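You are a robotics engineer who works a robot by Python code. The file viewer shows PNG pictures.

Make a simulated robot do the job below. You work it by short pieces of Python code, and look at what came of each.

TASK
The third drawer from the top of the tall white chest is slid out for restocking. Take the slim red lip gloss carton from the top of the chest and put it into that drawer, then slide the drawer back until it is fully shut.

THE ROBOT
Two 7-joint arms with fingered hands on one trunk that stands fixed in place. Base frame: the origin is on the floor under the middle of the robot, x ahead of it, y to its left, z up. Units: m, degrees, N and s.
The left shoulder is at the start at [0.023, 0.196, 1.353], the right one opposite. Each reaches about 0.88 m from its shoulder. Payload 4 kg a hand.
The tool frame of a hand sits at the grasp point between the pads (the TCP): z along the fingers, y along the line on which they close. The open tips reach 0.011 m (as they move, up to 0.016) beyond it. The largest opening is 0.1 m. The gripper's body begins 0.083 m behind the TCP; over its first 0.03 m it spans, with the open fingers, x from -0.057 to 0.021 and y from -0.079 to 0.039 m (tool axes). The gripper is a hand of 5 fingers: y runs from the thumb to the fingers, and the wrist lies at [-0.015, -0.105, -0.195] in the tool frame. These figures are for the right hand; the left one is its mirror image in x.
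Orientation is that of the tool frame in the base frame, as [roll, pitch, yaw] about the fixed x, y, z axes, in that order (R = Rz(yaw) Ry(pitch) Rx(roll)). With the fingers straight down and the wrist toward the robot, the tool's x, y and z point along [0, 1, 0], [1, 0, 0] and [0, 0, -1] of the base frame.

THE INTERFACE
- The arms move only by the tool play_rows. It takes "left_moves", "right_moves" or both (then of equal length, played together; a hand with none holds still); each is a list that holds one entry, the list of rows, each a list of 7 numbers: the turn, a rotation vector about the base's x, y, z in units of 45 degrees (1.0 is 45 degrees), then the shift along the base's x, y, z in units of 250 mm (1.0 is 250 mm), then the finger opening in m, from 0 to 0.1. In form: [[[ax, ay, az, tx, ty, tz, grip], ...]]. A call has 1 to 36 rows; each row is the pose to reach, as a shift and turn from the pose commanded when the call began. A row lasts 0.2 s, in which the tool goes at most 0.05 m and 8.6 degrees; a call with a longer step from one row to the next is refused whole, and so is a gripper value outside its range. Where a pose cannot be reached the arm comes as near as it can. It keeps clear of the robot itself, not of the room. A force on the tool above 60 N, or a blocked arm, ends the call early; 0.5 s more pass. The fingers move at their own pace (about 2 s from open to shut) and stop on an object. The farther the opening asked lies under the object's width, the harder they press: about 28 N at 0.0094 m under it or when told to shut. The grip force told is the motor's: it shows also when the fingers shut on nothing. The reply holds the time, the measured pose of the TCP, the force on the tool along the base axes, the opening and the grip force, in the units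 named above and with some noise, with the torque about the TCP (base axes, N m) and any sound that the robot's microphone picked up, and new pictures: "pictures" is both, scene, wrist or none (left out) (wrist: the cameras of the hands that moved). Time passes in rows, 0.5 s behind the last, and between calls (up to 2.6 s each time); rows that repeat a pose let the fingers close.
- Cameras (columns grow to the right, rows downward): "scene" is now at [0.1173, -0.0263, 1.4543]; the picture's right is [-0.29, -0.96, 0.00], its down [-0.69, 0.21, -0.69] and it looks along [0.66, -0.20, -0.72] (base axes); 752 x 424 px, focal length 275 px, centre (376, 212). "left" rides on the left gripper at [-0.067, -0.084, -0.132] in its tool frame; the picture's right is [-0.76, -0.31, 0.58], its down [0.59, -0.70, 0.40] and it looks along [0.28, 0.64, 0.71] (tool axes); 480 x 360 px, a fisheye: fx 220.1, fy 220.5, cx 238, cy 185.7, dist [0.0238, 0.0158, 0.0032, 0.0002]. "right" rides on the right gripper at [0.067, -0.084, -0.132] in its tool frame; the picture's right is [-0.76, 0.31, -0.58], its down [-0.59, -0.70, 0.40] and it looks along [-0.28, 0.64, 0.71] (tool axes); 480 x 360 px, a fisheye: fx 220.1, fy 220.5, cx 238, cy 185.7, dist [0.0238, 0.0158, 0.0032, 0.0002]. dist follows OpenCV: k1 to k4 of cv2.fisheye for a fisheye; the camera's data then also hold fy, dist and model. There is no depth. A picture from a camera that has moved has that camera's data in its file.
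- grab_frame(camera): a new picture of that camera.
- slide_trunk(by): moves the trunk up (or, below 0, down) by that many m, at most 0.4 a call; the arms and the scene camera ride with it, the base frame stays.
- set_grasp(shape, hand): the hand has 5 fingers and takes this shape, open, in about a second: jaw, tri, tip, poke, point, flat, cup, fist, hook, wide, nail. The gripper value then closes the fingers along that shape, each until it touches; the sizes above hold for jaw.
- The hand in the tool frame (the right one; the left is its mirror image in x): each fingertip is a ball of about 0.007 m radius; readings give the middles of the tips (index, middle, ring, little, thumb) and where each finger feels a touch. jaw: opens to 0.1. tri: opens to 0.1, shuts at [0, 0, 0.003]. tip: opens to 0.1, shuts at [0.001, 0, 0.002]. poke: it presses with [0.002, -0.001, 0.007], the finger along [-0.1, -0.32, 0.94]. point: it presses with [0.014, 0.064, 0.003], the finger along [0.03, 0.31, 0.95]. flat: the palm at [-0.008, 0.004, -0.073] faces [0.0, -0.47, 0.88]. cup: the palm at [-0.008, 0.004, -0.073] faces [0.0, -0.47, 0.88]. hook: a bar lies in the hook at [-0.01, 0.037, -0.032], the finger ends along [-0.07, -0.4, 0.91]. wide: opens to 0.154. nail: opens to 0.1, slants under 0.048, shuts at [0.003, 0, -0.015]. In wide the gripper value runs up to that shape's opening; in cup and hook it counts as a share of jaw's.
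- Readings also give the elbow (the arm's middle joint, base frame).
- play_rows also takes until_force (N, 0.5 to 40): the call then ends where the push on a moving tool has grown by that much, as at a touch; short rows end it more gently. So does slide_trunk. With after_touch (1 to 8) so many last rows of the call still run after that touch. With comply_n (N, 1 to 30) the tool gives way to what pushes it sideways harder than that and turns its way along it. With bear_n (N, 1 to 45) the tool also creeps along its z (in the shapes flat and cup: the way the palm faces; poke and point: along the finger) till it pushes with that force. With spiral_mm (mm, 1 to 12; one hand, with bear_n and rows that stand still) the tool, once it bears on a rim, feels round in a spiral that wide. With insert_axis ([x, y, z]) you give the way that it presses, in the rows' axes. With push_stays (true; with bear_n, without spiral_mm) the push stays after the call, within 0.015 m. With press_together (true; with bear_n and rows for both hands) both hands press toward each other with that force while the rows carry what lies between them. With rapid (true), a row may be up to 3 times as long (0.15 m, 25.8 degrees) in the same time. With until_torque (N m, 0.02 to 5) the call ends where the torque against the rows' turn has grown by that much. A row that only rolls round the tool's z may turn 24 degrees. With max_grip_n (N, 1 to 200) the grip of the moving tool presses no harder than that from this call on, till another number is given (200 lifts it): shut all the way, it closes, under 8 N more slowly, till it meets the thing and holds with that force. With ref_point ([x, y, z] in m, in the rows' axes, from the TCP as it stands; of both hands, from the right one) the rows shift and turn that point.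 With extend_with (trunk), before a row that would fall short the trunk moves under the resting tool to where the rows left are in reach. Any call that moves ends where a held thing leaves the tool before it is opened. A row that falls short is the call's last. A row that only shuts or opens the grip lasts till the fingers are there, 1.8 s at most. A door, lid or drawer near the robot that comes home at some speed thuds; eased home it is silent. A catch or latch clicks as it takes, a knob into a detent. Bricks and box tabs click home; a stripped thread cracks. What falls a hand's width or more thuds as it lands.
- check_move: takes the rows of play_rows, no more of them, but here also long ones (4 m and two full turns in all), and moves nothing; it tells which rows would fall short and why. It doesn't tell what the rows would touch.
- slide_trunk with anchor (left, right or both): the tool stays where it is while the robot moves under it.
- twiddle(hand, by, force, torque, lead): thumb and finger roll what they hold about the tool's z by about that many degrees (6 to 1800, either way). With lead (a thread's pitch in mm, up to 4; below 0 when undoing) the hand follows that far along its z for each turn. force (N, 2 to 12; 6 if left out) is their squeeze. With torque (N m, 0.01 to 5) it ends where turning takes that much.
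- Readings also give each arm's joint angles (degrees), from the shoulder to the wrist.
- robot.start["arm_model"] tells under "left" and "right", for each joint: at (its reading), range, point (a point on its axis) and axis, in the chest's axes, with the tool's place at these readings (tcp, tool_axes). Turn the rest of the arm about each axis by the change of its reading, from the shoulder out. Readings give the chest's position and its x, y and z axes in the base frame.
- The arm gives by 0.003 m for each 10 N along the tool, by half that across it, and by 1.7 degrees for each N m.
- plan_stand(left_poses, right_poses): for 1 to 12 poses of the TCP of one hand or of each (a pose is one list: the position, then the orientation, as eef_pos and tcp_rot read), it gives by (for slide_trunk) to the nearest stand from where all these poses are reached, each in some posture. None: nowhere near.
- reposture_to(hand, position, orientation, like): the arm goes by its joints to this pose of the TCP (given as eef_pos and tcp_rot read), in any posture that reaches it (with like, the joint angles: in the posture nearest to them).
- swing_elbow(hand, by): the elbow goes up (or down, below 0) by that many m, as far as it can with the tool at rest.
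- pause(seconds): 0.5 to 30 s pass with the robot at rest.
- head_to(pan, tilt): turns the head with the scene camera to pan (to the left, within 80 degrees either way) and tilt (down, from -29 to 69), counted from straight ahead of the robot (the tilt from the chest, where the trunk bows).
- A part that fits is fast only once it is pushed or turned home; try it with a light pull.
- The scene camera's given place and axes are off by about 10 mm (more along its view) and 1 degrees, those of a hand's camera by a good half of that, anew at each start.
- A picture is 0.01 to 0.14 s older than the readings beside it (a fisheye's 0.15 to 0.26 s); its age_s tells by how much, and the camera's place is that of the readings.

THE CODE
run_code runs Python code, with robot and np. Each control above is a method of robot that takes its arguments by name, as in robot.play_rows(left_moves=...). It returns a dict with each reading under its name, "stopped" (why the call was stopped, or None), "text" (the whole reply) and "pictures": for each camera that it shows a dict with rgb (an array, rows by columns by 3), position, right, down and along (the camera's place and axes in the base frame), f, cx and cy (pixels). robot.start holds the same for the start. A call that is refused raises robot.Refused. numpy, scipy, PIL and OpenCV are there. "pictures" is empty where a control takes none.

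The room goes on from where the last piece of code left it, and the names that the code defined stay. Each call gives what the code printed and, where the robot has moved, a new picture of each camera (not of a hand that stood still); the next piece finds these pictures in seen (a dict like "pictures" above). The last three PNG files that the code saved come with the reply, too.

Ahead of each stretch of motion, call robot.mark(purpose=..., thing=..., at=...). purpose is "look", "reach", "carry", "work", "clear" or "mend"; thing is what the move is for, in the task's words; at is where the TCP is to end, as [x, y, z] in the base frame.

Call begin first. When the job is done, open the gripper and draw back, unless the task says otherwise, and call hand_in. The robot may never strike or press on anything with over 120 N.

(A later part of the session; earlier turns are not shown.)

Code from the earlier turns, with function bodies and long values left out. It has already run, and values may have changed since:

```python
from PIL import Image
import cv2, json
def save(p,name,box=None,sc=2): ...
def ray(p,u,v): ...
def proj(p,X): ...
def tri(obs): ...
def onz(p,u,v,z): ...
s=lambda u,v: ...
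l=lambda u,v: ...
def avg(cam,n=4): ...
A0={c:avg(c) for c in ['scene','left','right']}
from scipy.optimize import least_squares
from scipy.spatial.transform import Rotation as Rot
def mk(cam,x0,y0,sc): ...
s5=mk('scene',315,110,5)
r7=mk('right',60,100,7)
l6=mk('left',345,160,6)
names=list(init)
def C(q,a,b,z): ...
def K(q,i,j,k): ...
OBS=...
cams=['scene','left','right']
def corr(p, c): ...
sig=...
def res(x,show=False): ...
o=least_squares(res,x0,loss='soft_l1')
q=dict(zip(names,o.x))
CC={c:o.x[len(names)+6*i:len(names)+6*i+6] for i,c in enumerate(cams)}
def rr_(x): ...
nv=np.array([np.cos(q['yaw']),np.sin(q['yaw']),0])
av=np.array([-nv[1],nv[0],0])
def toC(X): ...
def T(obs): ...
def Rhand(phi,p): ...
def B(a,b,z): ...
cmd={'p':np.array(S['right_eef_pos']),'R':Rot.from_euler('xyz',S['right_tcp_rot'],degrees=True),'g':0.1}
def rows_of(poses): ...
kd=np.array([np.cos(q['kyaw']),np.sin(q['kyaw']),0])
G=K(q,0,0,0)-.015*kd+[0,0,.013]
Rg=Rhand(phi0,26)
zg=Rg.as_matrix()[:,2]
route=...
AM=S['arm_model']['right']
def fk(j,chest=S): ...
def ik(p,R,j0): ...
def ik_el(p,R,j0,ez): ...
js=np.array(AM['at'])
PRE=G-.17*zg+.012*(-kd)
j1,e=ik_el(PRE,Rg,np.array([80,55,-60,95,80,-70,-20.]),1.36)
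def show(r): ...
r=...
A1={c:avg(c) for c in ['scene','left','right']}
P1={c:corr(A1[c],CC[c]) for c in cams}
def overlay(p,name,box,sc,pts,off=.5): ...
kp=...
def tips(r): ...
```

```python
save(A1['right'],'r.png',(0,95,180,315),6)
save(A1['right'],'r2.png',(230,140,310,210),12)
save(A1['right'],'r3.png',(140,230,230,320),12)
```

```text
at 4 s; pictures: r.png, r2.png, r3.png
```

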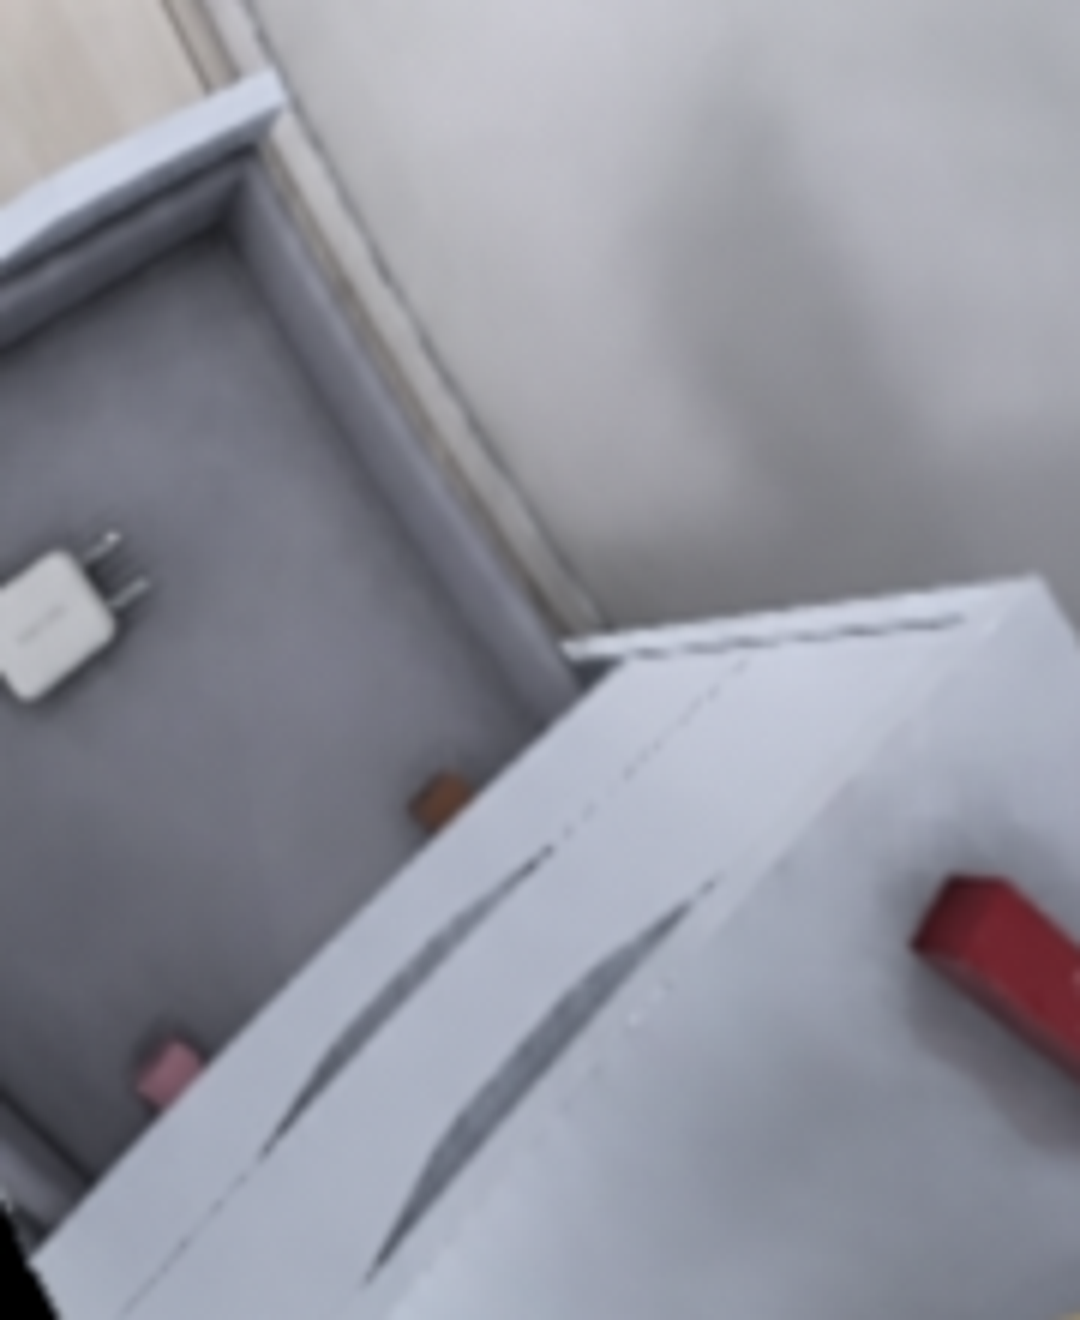

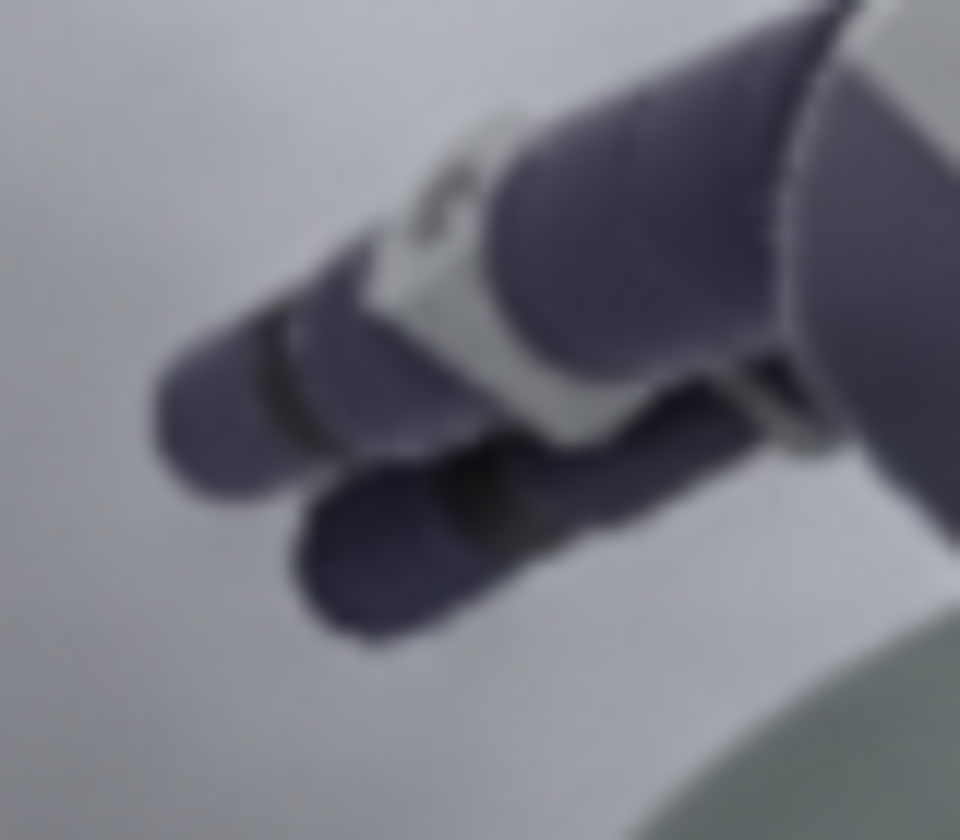

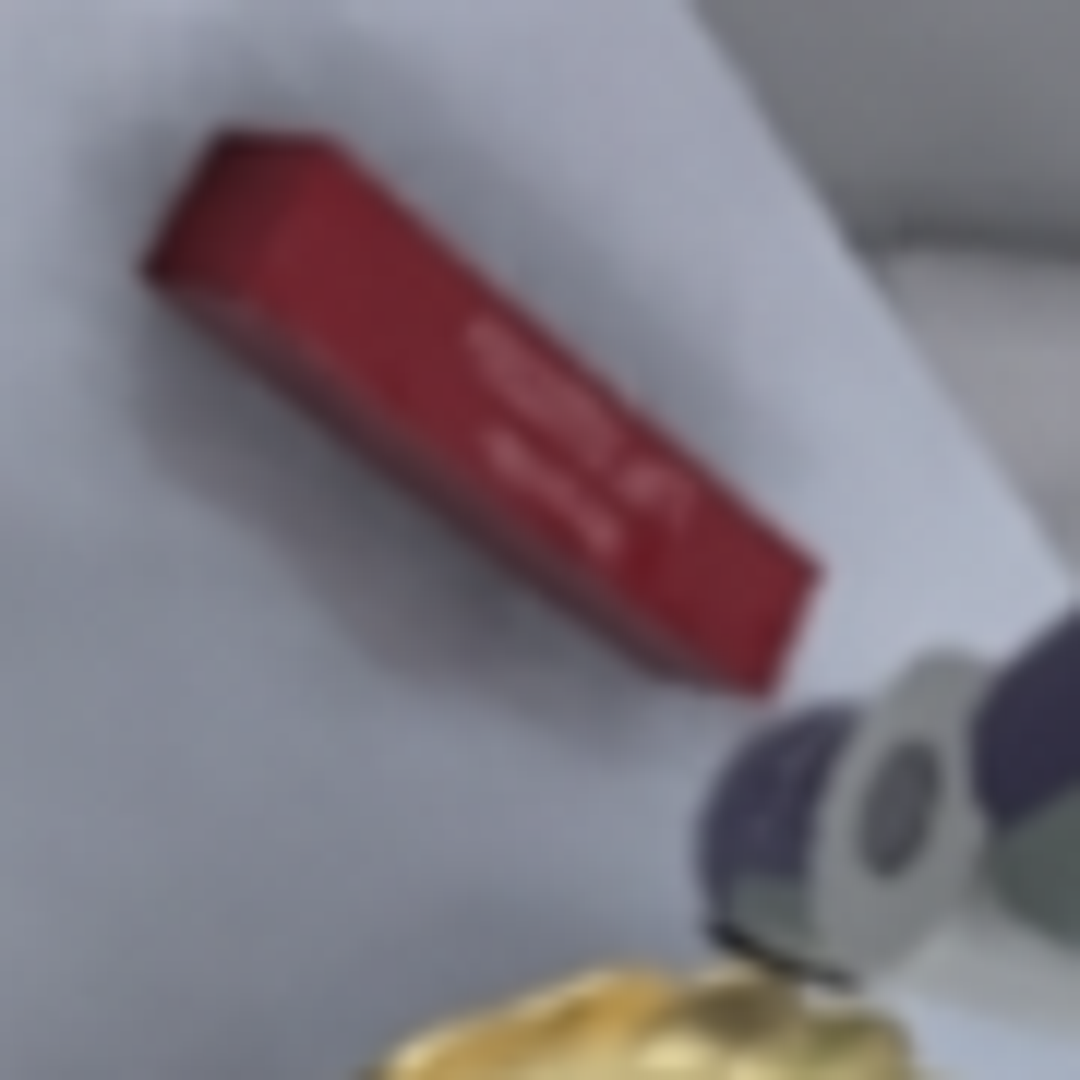

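```python
VIEW={c:(c,A0[c]) for c in cams}; VIEW['right1']=('right',A1['right']); VIEW['scene1']=('scene',A1['scene'])
ra=mk('right1',0,95,6); rb=mk('right1',230,140,12); rc=mk('right1',140,230,12)
sa=lambda u,v:('scene1',350+u/7,v/7)
TP=tips(r)
OBS+= [(lambda q:C(q,-q['W']/2,0,q['H']),[ra(1038,574)]),
(lambda q:C(q,-q['w']/2,0,q['z1']),[ra(968,618)]),
(lambda q:C(q,-q['w']/2,0,q['z1']-q['h']),[ra(770,640)]),
(lambda q:C(q,-q['w']/2,0,q['z1']-2*q['h']),[ra(626,658)]),
(lambda q:C(q,-q['w']/2,q['e'],q['z1']-2*q['h']),[ra(272,67)]),
(lambda q:C(q,-q['w']/2,q['e']-q['ft'],q['z1']-2*q['h']),[ra(288,101)]),
(lambda q:C(q,-q['wi']/2,q['e']-q['fb'],q['zf']),[ra(226,228)]),
(lambda q:C(q,q['c1a'],q['c1b'],q['c1z']),[ra(43,625)]),
(lambda q:K(q,-1,1,0),[rc(220,128)]),(lambda q:K(q,-1,1,1),[rc(328,133)]),(lambda q:K(q,-1,-1,0),[rc(138,272)]),
(lambda q:K(q,1,1,1),[rc(828,570)]),(lambda q:K(q,1,-1,1),[rc(770,702)]),(lambda q:K(q,1,-1,0),[rc(655,678)]),
(lambda q,X=TP[0]:X,[rb(238,415),sa(186,356)]),(lambda q,X=TP[1]:X,[rb(378,558)]),(lambda q,X=TP[4]:X,[sa(663,388)])]
def res(x,show=False):
    q=dict(zip(names,x)); cc={c:x[len(names)+6*i:len(names)+6*i+6] for i,c in enumerate(cams)}
    pp={k:corr(p,cc[c]) for k,(c,p) in VIEW.items()}; R=[]
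    for f,os in OBS:
        X=f(q)
        for c,u,v in os:
            e=proj(pp[c],X)-[u,v]; R+=list(e/.5)
            if show and np.abs(e).max()>.9: print(c,X,e)
    for c in cams: R+=list(cc[c]/sig[c])
    R.append((q['D']-.45)*10)
    return np.array(R)
def refit():
    global o,q,CC,nv,av,kd
    o=least_squares(res,o.x,loss='soft_l1'); res(o.x,True)
    sd=np.sqrt(np.diag(np.linalg.inv(o.jac.T@o.jac)))
    q=dict(zip(names,o.x))
    print(' '.join(f'{n}={v:.4f}({d:.4f})' for n,v,d in zip(names,o.x,sd)))
    CC={c:o.x[len(names)+6*i:len(names)+6*i+6] for i,c in enumerate(cams)}; print(CC,np.degrees(q['yaw']),np.degrees(q['kyaw']))
    nv=np.array([np.cos(q['yaw']),np.sin(q['yaw']),0]); av=np.array([-nv[1],nv[0],0]); kd=np.array([np.cos(q['kyaw']),np.sin(q['kyaw']),0])
refit()
PC={c:corr(A0[c],CC[c]) for c in cams}; PC['right1']=corr(A1['right'],CC['right'])
t=least_squares(rr_,[.6,-.4,1.23,.1]); TR=t.x; print(TR,toC(TR[:3]),toC(K(q,0,0,0)))
print('brown',T([s5(417,598),l6(322,390),ra(424,785)]))
print('pink',T([s5(662,693),l6(612,432),r7(655,872),ra(152,1055)]))
```

```text
scene [ 0.4324 -0.3793  1.1438] [-0.0901 -1.0311]
scene [0.4698 0.004  0.9335] [-0.4234 -1.0311]
left [ 0.4789 -0.0054  0.9335] [-1.0872 -0.2188]
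left [ 0.4714 -0.0323  0.8642] [ 1.4815 -0.4645]
right1 [ 0.6432 -0.1749  1.0386] [-1.4317  0.5371]
right1 [ 0.4714 -0.0323  0.8642] [-1.8179 -0.4978]
ox=0.5378(0.0016) oy=-0.2771(0.0008) yaw=2.3408(0.0038) W=0.3277(0.0019) H=1.1586(0.0016) w=0.2936(0.0015) z1=1.1438(0.0019) h=0.1051(0.0008) e=0.2492(0.0013) ft=0.0131(0.0009) zf=0.8642(0.0059) wi=0.2454(0.0041) D=0.4500(0.1000) kx=0.6671(0.0020) ky=-0.2787(0.0009) kyaw=-0.6218(0.0060) kl=0.1088(0.0011) kw=0.0209(0.0005) kh=0.0214(0.0007) fb=0.0272(0.0013) c1a=0.0092(0.0009) c1b=0.1360(0.0012) c1z=0.8657(0.0038)
{'scene': array([-0.0017, -0.0058,  0.0101, -0.0032, -0.0042, -0.0227]), 'left': array([ 0.001 ,  0.0013,  0.0036, -0.0058, -0.0005,  0.0021]), 'right': array([-0.0007,  0.0058,  0.0146, -0.0034,  0.0003, -0.0031])} 134.11962011421613 -35.62639489117805
[ 0.6067 -0.4143  1.2302  0.095 ] [ 0.0461 -0.1465  1.2302] [-0.0917 -0.0911  1.1586]
brown (array([ 0.5917, -0.2291,  0.8464]), array([-0.0721, -0.0031,  0.8464]), [array([-0.2, -0.3]), array([-0.4,  0.3]), array([-0.4,  0.7])])
pink (array([ 0.4835, -0.3314,  0.8543]), array([ 0.0768, -0.0012,  0.8543]), [array([-0.7, -1. ]), array([-0.6,  0.2]), array([0.2, 0.9]), array([-0.6,  0.1])])
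at 4 s; pictures: none, as the robot has not moved
```

```python
from scipy.interpolate import CubicSpline, PchipInterpolator
def path(way,vmax=.04,amax=7.,n=None,ease=True):
    # smooth path from the commanded pose through waypoints (p,R,g)
    W=[(cmd['p'],cmd['R'],cmd['g'])]+list(way)
    V=np.array([np.r_[p,(R*cmd['R'].inv()).as_rotvec(degrees=True),g] for p,R,g in W])
    d=np.maximum(np.linalg.norm(np.diff(V[:,:3],axis=0),axis=1)/vmax,np.linalg.norm(np.diff(V[:,3:6],axis=0),axis=1)/amax)+1e-6
    s=np.r_[0,np.cumsum(d)]; f=PchipInterpolator(s,V)
    n=n or int(np.ceil(s[-1]*1.3))+1
    t=np.arange(1,n+1)/n
    if ease: t=.5*t+.5*(3*t**2-2*t**3)
    return [(v[:3],Rot.from_rotvec(v[3:6],degrees=True)*cmd['R'],float(np.clip(v[6],0,.1))) for v in f(t*s[-1])]
def play(poses,**kw):
    r=robot.play_rows(right_moves=[[[float(v) for v in row] for row in rows_of(poses)]],**kw)
    if r['stopped']: cmd.update(p=np.array(r['right_eef_pos']),R=Rot.from_euler('xyz',r['right_tcp_rot'],degrees=True),g=poses[-1][2])
    else: cmd.update(p=np.array(poses[-1][0]),R=poses[-1][1],g=poses[-1][2])
    print('\n'.join(l for l in r['text'].split('\n') if not l.startswith(('left','chest axes','head','trunk'))))
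    print('TCP in chest frame',toC(r['right_eef_pos']))
    return r
phi0=np.degrees(q['kyaw'])+180-np.degrees(q['yaw']); Rg=Rhand(phi0,26); zg=Rg.as_matrix()[:,2]
G=K(q,0,0,0)-.016*kd+[0,0,.016]; print(G,phi0)
robot.mark(purpose='reach',thing='slim red lip gloss carton',at=[float(v) for v in G])
r=play(path([(G-.11*zg,Rg,.065),(G-.04*zg,Rg,.045)],vmax=.025))
A2={c:avg(c,3) for c in ['scene','right']}; P2={c:corr(A2[c],CC[c]) for c in A2}
kp=[K(q,i,j,k) for i in(-1,1) for j in(-1,1) for k in (0,1)]
overlay(P2['right'],'r.png',(140,160,340,340),5,kp+tips(r))
overlay(P2['scene'],'s.png',(370,0,510,150),7,kp+tips(r),0)
```

```text
[ 0.6541 -0.2694  1.1746] 10.253984994605815
t: 6.6
right_eef_pos: [0.6402, -0.2577, 1.2135]
right_tcp_rot: [180.0, 26.0, 144.4]
right_ft_force: [0.6, 0.2, -0.1]
right_torque: [0.0, 0.0, -0.06]
right_opening: 0.0452
right_finger_force: 0.0
right_shape: tri
right_fingertips: [[0.0078, 0.0303, 0.0041], [-0.0088, 0.0293, 0.0043], [-0.0242, -0.0166, -0.0412], [-0.0327, -0.016, -0.0488], [-0.0005, -0.0308, 0.0029]]
right_joint angles: [76.6, 52.0, -61.9, 90.0, 72.9, -63.3, -27.8]
right_elbow: [0.2527, -0.45, 1.3072]
right joints allow a turn about the tool's z of: [120.0, -140.0]
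chest position: [0.0034, 0.0006, 1.3502]
TCP in chest frame [-0.087  -0.0573  1.2135]
at 7 s; pictures: scene, right, r.png, s.png
```

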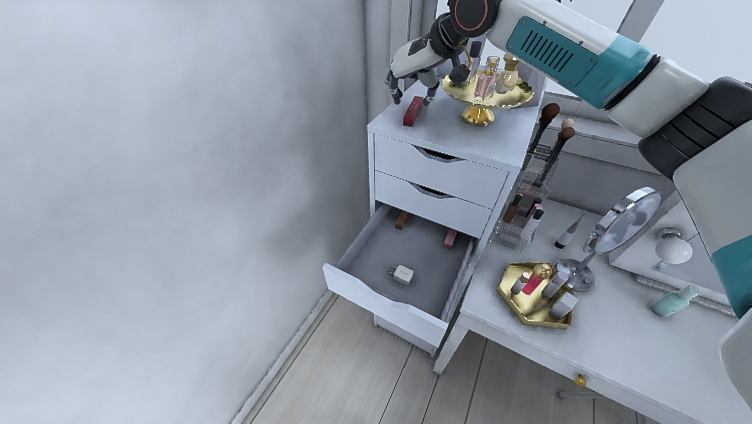

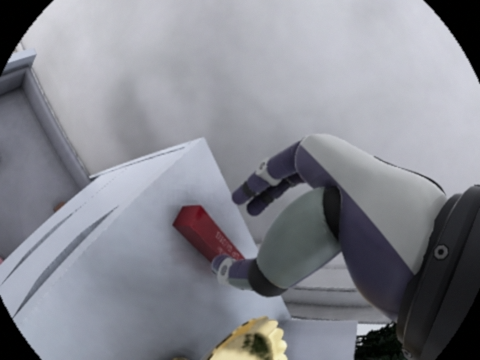

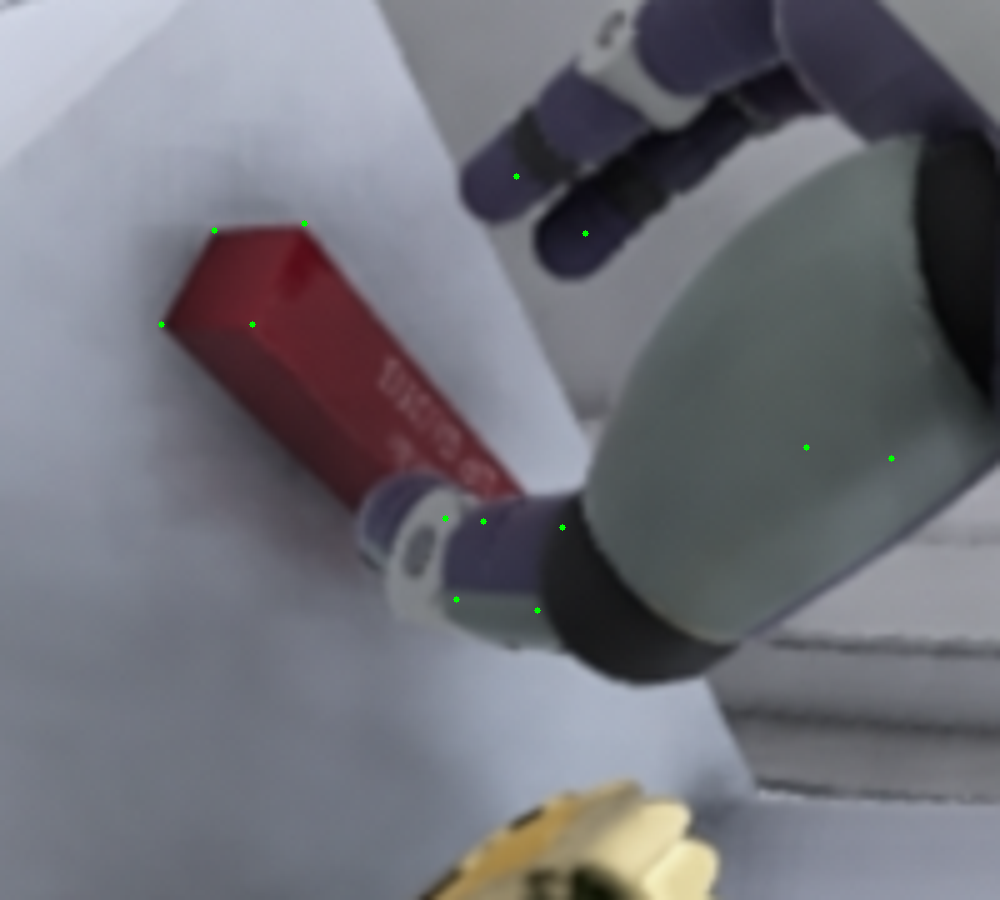

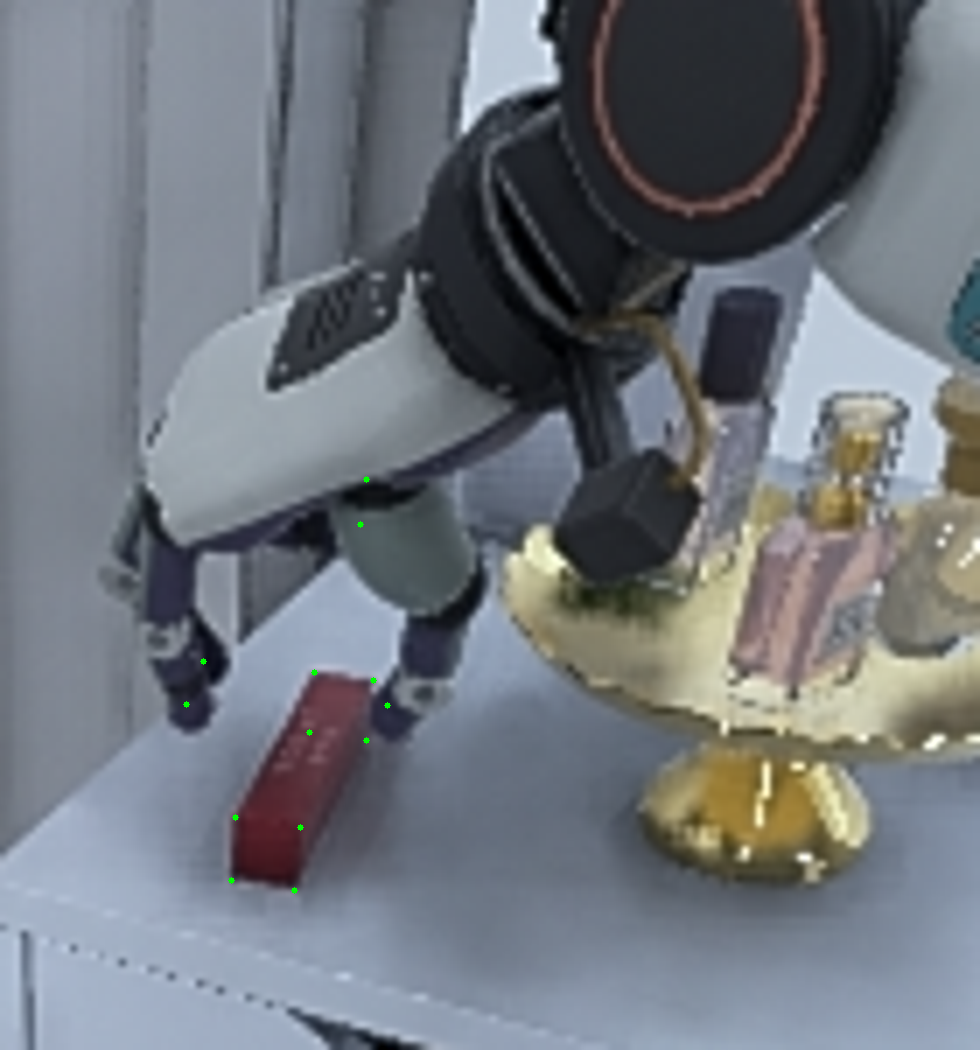

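```python
G=K(q,0,0,0)-.016*kd+[0,0,.017]
r=play(path([(G,Rg,.045)],n=4),until_force=3)
if not r['stopped']:
    r=play([(cmd['p'],Rg,0.0)],max_grip_n=10)
A3={c:avg(c,3) for c in ['scene','right']}; P3={c:corr(A3[c],CC[c]) for c in A3}
overlay(P3['right'],'r.png',(140,160,340,340),5,kp+tips(r))
overlay(P3['scene'],'s.png',(370,0,510,150),7,kp+tips(r),0)
```

```text
t: 8.6
right_eef_pos: [0.6553, -0.268, 1.1759]
right_tcp_rot: [180.0, 26.0, 144.3]
right_ft_force: [0.0, -0.8, 0.0]
right_torque: [0.0, -0.01, 0.02]
right_opening: 0.0453
right_finger_force: 0.0
right_shape: tri
right_fingertips: [[0.0078, 0.0303, 0.0041], [-0.0088, 0.0293, 0.0043], [-0.0242, -0.0166, -0.0412], [-0.0327, -0.016, -0.0488], [-0.0005, -0.0308, 0.0029]]
right_joint angles: [73.3, 51.0, -62.4, 86.1, 72.3, -59.1, -31.2]
right_elbow: [0.254, -0.4452, 1.2939]
right joints allow a turn about the tool's z of: [130.0, -130.0]
chest position: [0.0034, 0.0006, 1.3502]
TCP in chest frame [-0.0906 -0.0752  1.1759]
t: 10.5
right_eef_pos: [0.6544, -0.2687, 1.1775]
right_tcp_rot: [180.0, 26.0, 144.3]
right_ft_force: [-0.5, 0.0, 0.8]
right_mean force: [0.01, 0.13, 0.04]
right_torque: [-0.02, -0.01, 0.03]
right_opening: 0.0173
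right_finger_force: 10.4
right_shape: tri
right_fingertips: [[0.0089, 0.0149, 0.0042], [-0.0092, 0.0153, 0.0043], [-0.0226, -0.0173, -0.0455], [-0.0327, -0.0173, -0.055], [-0.0003, -0.0173, 0.0028]]
right_touch: [[0.0086, 0.0095, 0.0042], [-0.009, 0.0097, 0.0039], -, -, [0.0001, -0.0115, 0.0032]]
right_joint angles: [73.3, 51.1, -62.3, 86.3, 72.3, -59.2, -31.1]
right_elbow: [0.2518, -0.4469, 1.2939]
right joints allow a turn about the tool's z of: [130.0, -130.0]
chest position: [0.0034, 0.0006, 1.3502]
TCP in chest frame [-0.0895 -0.0751  1.1775]
at 11 s; pictures: scene, right, r.png, s.png
```

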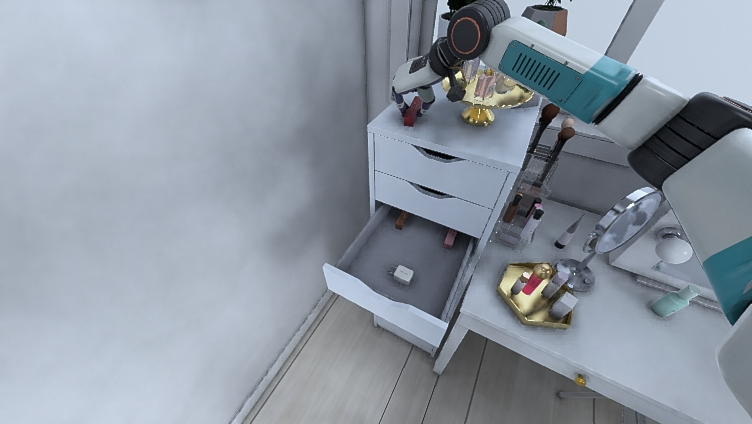

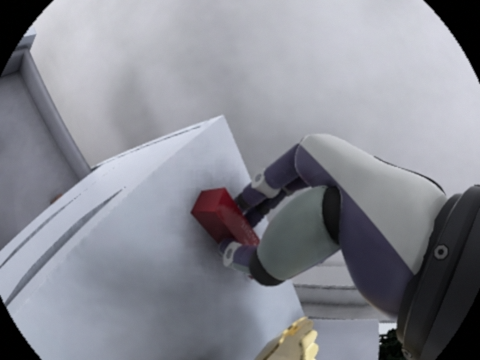

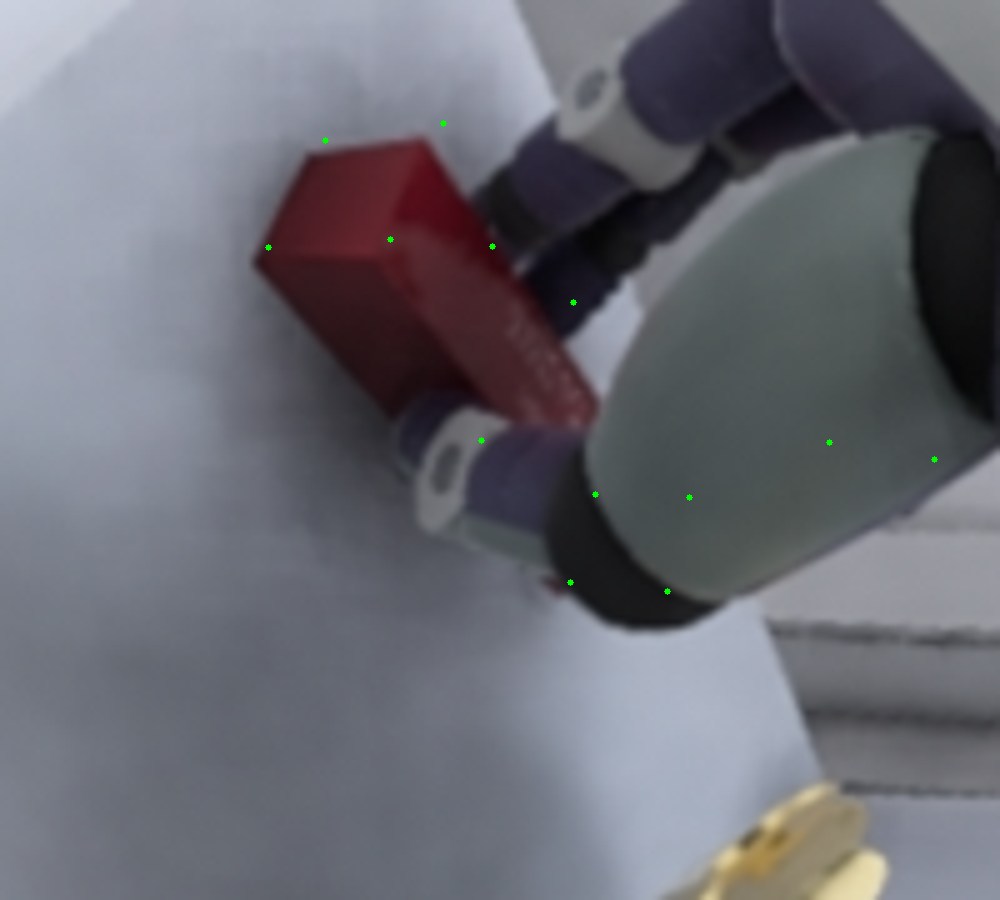

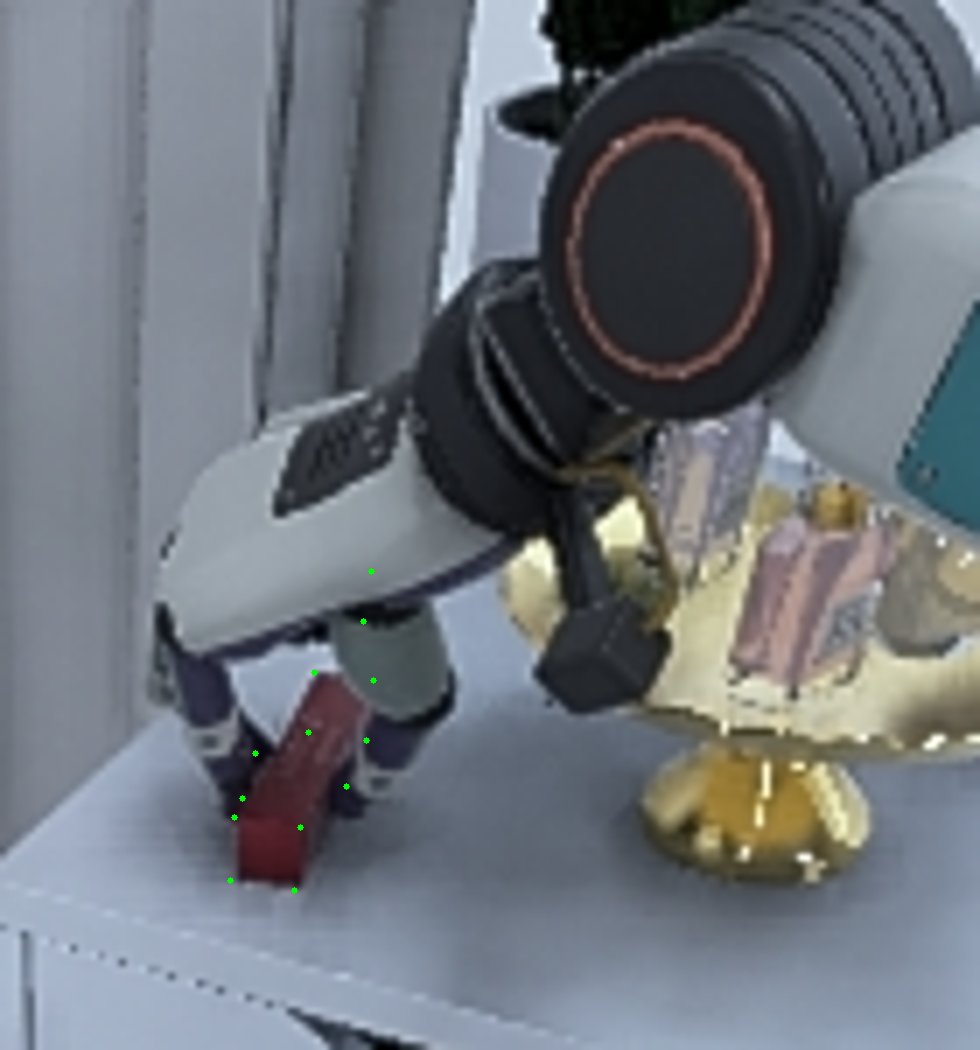

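```python
cmd['g']=0.0
Rp=Rhand(0,26); PL=B(-.024,.066,.863)
way=[(G+[0,0,.035]-.008*kd,Rg,0),(B(-.075,.02,1.228),Rhand(8,26),0),(B(-.05,.105,1.19),Rhand(4,26),0),(B(-.03,.115,1.07),Rhand(1,26),0),(B(-.024,.10,.935),Rp,0)]
ps=path(way,vmax=.04)
for p,R,g in ps: print(toC(p))
ck=robot.check_move(right_moves=[rows_of(ps+[(PL,Rp,0)])]); print(ck['text'])
if 'fall short' not in ck['text'].split('\n')[0] or 'no row' in ck['text']:
    robot.mark(purpose='carry',thing='slim red lip gloss carton',at=[float(v) for v in PL])
    r=play(ps)
    A4={c:avg(c,3) for c in cams}; P4={c:corr(A4[c],CC[c]) for c in A4}
    save(A4['scene'],'s.png',(315,110,535,350),4); save(A4['right'],'r.png',None,2); save(A4['left'],'l.png',(345,160,480,340),5)
```

```text
[-0.0884 -0.0732  1.1953]
[-0.0873 -0.067   1.2111]
[-0.0852 -0.0502  1.2189]
[-0.0815 -0.0197  1.225 ]
[-0.0761  0.015   1.2279]
[-0.0684  0.0485  1.2236]
[-0.0588  0.0842  1.2092]
[-0.05    0.105   1.1899]
[-0.0425  0.1111  1.1628]
[-0.0359  0.1146  1.1262]
[-0.0313  0.1156  1.0882]
[-0.0292  0.1141  1.055 ]
[-0.0274  0.112   1.0247]
[-0.0258  0.1093  0.9969]
[-0.0247  0.1062  0.9723]
[-0.0241  0.103   0.9515]
[-0.024  0.1    0.935]
every row is in reach
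right fingertips at the last pose, as now bent (base frame): [[0.515, -0.198, 0.855], [0.527, -0.21, 0.863], [0.497, -0.226, 0.914], [0.5, -0.228, 0.926], [0.498, -0.226, 0.86]]
t: 14.4
right_eef_pos: [0.4865, -0.1879, 0.9365]
right_tcp_rot: [-179.9, 25.7, 134.4]
right_ft_force: [-0.2, 0.4, -0.3]
right_torque: [-0.02, 0.0, 0.0]
right_opening: 0.0165
right_finger_force: 10.2
right_shape: tri
right_fingertips: [[0.0089, 0.0149, 0.0042], [-0.0092, 0.0153, 0.0043], [-0.0233, -0.0183, -0.0544], [-0.0319, -0.0171, -0.0625], [0.0007, -0.0169, 0.0019]]
right_touch: [[0.0092, 0.0105, 0.004], [-0.0086, 0.0102, 0.0043], -, -, [0.0005, -0.012, 0.0028]]
right_joint angles: [44.9, 55.1, -76.2, 114.0, 17.7, -51.1, 23.7]
right_elbow: [0.1805, -0.4597, 1.1984]
right joints allow a turn about the tool's z of: [170.0, -230.0]
chest position: [0.0051, 0.0006, 1.3525]
TCP in chest frame [-0.0252  0.0998  0.9365]
at 14 s; pictures: scene, right, s.png, r.png, l.png
```

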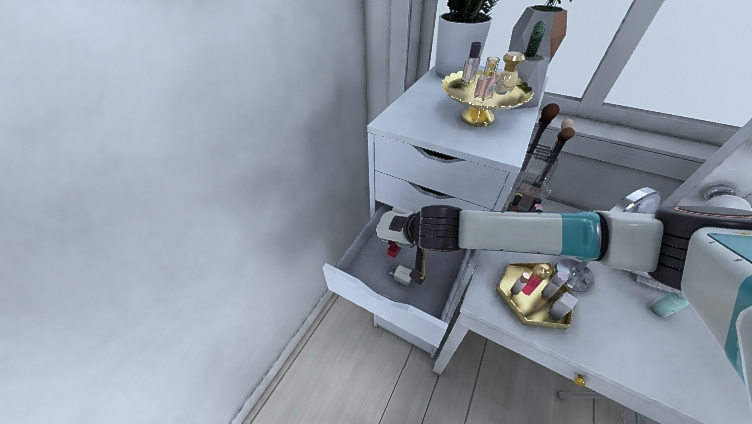

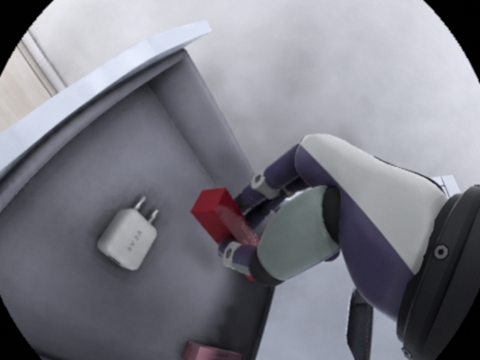

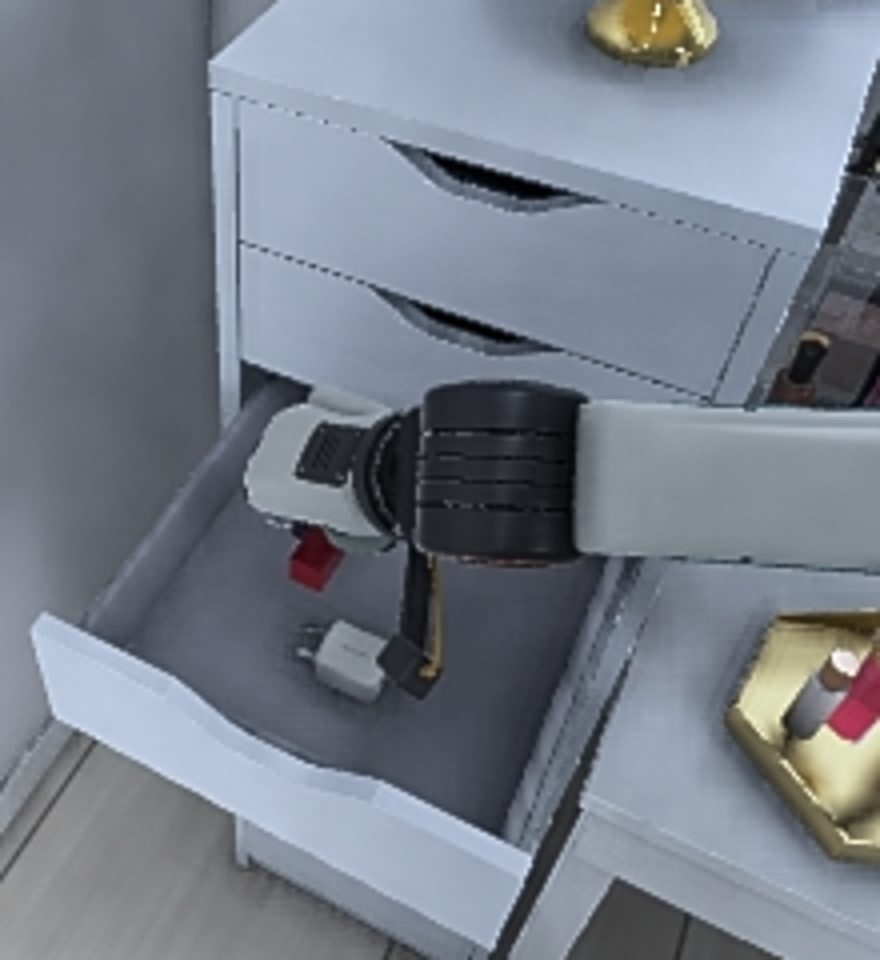

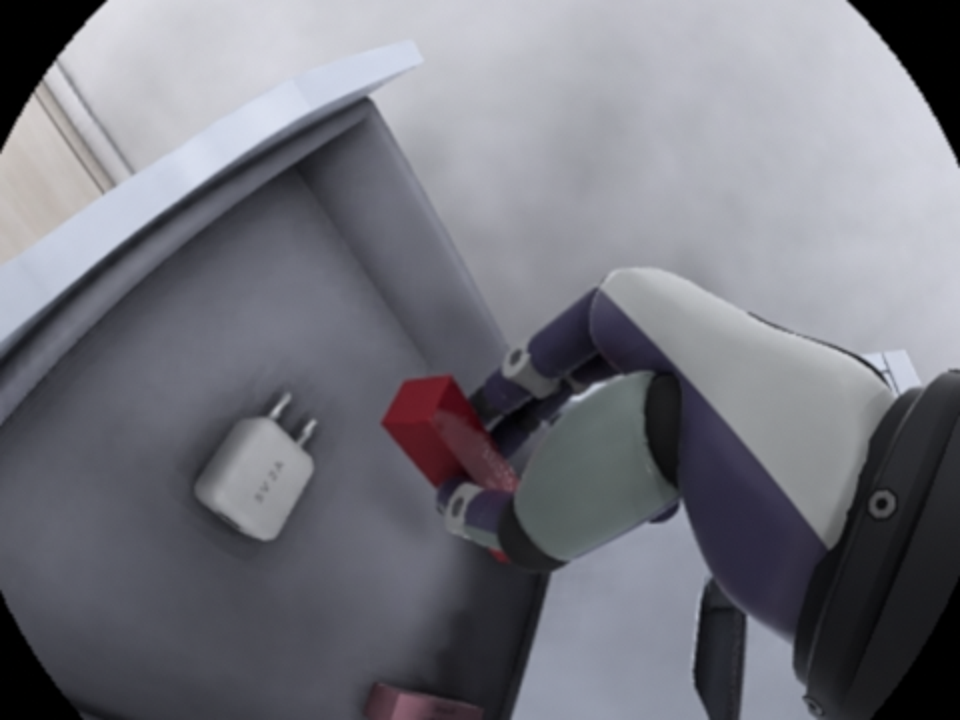

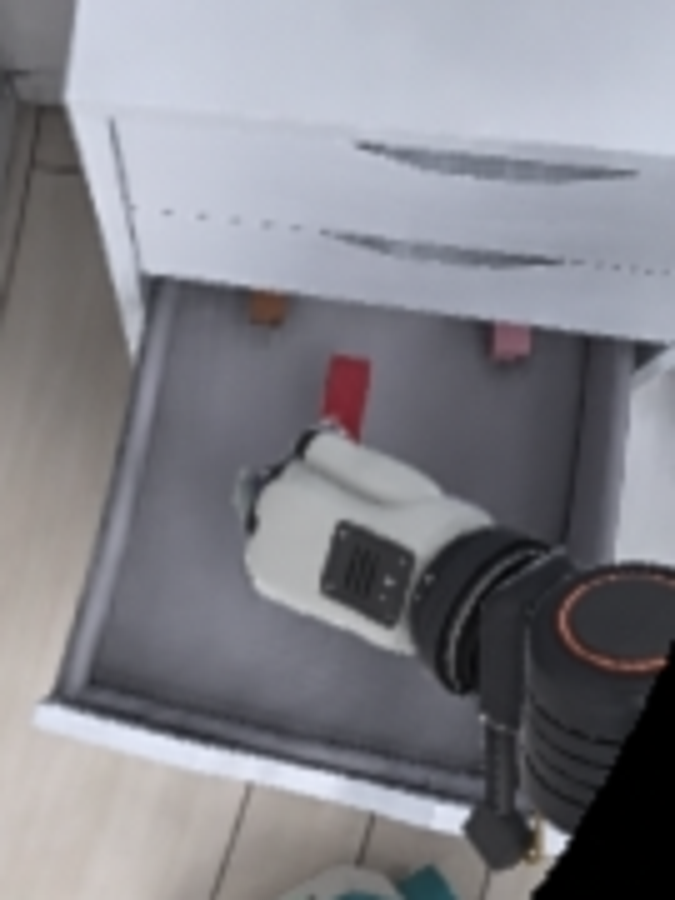

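```python
VIEW['right4']=('right',A4['right']); rd=mk('right4',0,0,2)
OBS+=[(lambda q:C(q,-q['w']/2,q['e'],q['z1']-2*q['h']),[rd(414,40)]),
(lambda q:C(q,-q['w']/2,q['e']-q['ft'],q['z1']-2*q['h']),[rd(423,63)]),
(lambda q:C(q,q['c1a'],q['c1b'],q['c1z']),[rd(266,482)])]
refit()
PC={k:corr(p,CC[c]) for k,(c,p) in VIEW.items()}
print('floor corner',T([rd(299,169),ra(226,228),r7(152,530)]))
print('prong',T([rd(315,421),ra(146,582),l6(358,668)]))
print('pink',T([rd(375,684),ra(140,1075)]))
print(toC(r['right_eef_pos']),toC(PL))
```

```text
scene [ 0.4342 -0.383   0.9279] [-0.2123  0.9414]
scene [0.4711 0.0035 0.9279] [-0.303  -1.2379]
left [ 0.4801 -0.0057  0.9279] [-1.0662 -0.2284]
left [ 0.4726 -0.0328  0.8568] [ 1.4629 -0.4235]
scene [ 0.6585 -0.1637  0.    ] [ 0.1098 -1.152 ]
right1 [ 0.6463 -0.1756  1.0343] [-1.6034  0.5642]
right1 [ 0.4726 -0.0328  0.8568] [-2.0502 -0.3486]
right4 [0.4711 0.0035 0.9279] [-0.9559 -0.128 ]
right4 [ 0.4376 -0.1896  0.8564] [ 0.2463 -3.6461]
ox=0.5402(0.0014) oy=-0.2793(0.0006) yaw=2.3450(0.0033) W=0.3308(0.0014) H=1.1558(0.0011) w=0.2966(0.0009) z1=1.1407(0.0014) h=0.1064(0.0006) e=0.2505(0.0010) ft=0.0128(0.0006) zf=0.8568(0.0058) wi=0.2480(0.0042) D=0.4500(0.1000) kx=0.6708(0.0016) ky=-0.2803(0.0007) kyaw=-0.6178(0.0059) kl=0.1107(0.0009) kw=0.0212(0.0005) kh=0.0217(0.0007) fb=0.0270(0.0013) c1a=0.0107(0.0011) c1b=0.1359(0.0015) c1z=0.8564(0.0027)
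{'scene': array([-0.0005, -0.0081,  0.0059, -0.0012, -0.002 , -0.0241]), 'left': array([ 0.0013,  0.0013, -0.0008, -0.0068, -0.0005,  0.0023]), 'right': array([-0.0017,  0.0112,  0.009 , -0.0045, -0.    , -0.0049])} 134.35734402726453 -35.3979581628652
floor corner (array([ 0.4803, -0.0264,  0.835 ]), array([-0.134 ,  0.2228,  0.835 ]), [array([ 0.4, -0.3]), array([0.1, 0.7]), array([-0.4,  0. ])])
prong (array([ 0.4723, -0.1679,  0.851 ]), array([-0.0293,  0.1272,  0.851 ]), [array([ 0.3, -1.9]), array([-1.1,  0.4]), array([-0.2, -0.7])])
pink (array([ 0.4881, -0.3392,  0.8386]), array([ 0.0791, -0.0064,  0.8386]), [array([-1.5,  5.2]), array([ 2. , -2.3])])
[-0.0255  0.1029  0.9365] [-0.0241  0.0692  0.863 ]
at 14 s; pictures: none, as the robot has not moved
```

```python
Rp=Rhand(0,26); PL=B(-.025,.067,.855)
robot.mark(purpose='carry',thing='slim red lip gloss carton',at=[float(v) for v in PL])
r=play(path([(B(-.025,.078,.897),Rp,0),(B(-.025,.067,.872),Rp,0)],vmax=.025),)
r=play([(B(-.025,.067,z),Rp,0) for z in np.arange(.868,.843,-.003)],until_force=2)
A5={c:avg(c,3) for c in cams}
save(A5['scene'],'s.png',(315,110,535,350),4); save(A5['right'],'r.png',None,2); save(A5['left'],'l.png',(345,160,480,340),5)
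```

```text
t: 15.8
right_eef_pos: [0.5131, -0.2136, 0.8725]
right_tcp_rot: [179.8, 26.0, 134.3]
right_ft_force: [-0.2, -0.2, -0.6]
right_torque: [0.01, -0.04, -0.01]
right_opening: 0.0165
right_finger_force: 10.1
right_shape: tri
right_fingertips: [[0.0075, 0.0133, 0.0046], [-0.0092, 0.0134, 0.0032], [-0.0228, -0.0199, -0.0542], [-0.0312, -0.0172, -0.0631], [0.0, -0.0177, 0.0031]]
right_touch: [[0.008, 0.0094, 0.004], [-0.009, 0.0091, 0.0031], -, -, [-0.0003, -0.0127, 0.0031]]
right_joint angles: [42.3, 51.7, -78.0, 99.9, 14.0, -39.6, 23.8]
right_elbow: [0.1818, -0.4487, 1.1819]
right joints allow a turn about the tool's z of: [220.0, -210.0]
chest position: [0.0029, 0.0012, 1.3536]
TCP in chest frame [-0.0265  0.066   0.8725]
t: 17.5
right_eef_pos: [0.5116, -0.2136, 0.8593]
right_tcp_rot: [179.9, 26.1, 134.4]
right_ft_force: [0.3, -0.7, 0.5]
right_torque: [0.02, 0.0, 0.01]
right_opening: 0.0159
right_finger_force: 10.1
right_shape: tri
right_fingertips: [[0.0075, 0.0133, 0.0046], [-0.0092, 0.0134, 0.0032], [-0.0228, -0.0199, -0.0542], [-0.0312, -0.0172, -0.0631], [0.0, -0.0177, 0.0031]]
right_touch: [[0.0083, 0.0092, 0.004], [-0.0092, 0.0096, 0.0027], -, -, [0.0003, -0.0129, 0.0029]]
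right_joint angles: [40.9, 50.8, -77.7, 98.1, 12.4, -38.3, 24.4]
right_elbow: [0.1849, -0.4431, 1.1769]
right joints allow a turn about the tool's z of: [220.0, -210.0]
chest position: [0.0025, 0.0011, 1.3536]
stopped in row 6 (right hand): the force on the tool changed by as much as was asked; the commanded pose now lies on the row's line, as far along as the tool got
TCP in chest frame [-0.0255  0.067   0.8593]
at 17 s; pictures: scene, right, s.png, r.png, l.png
```

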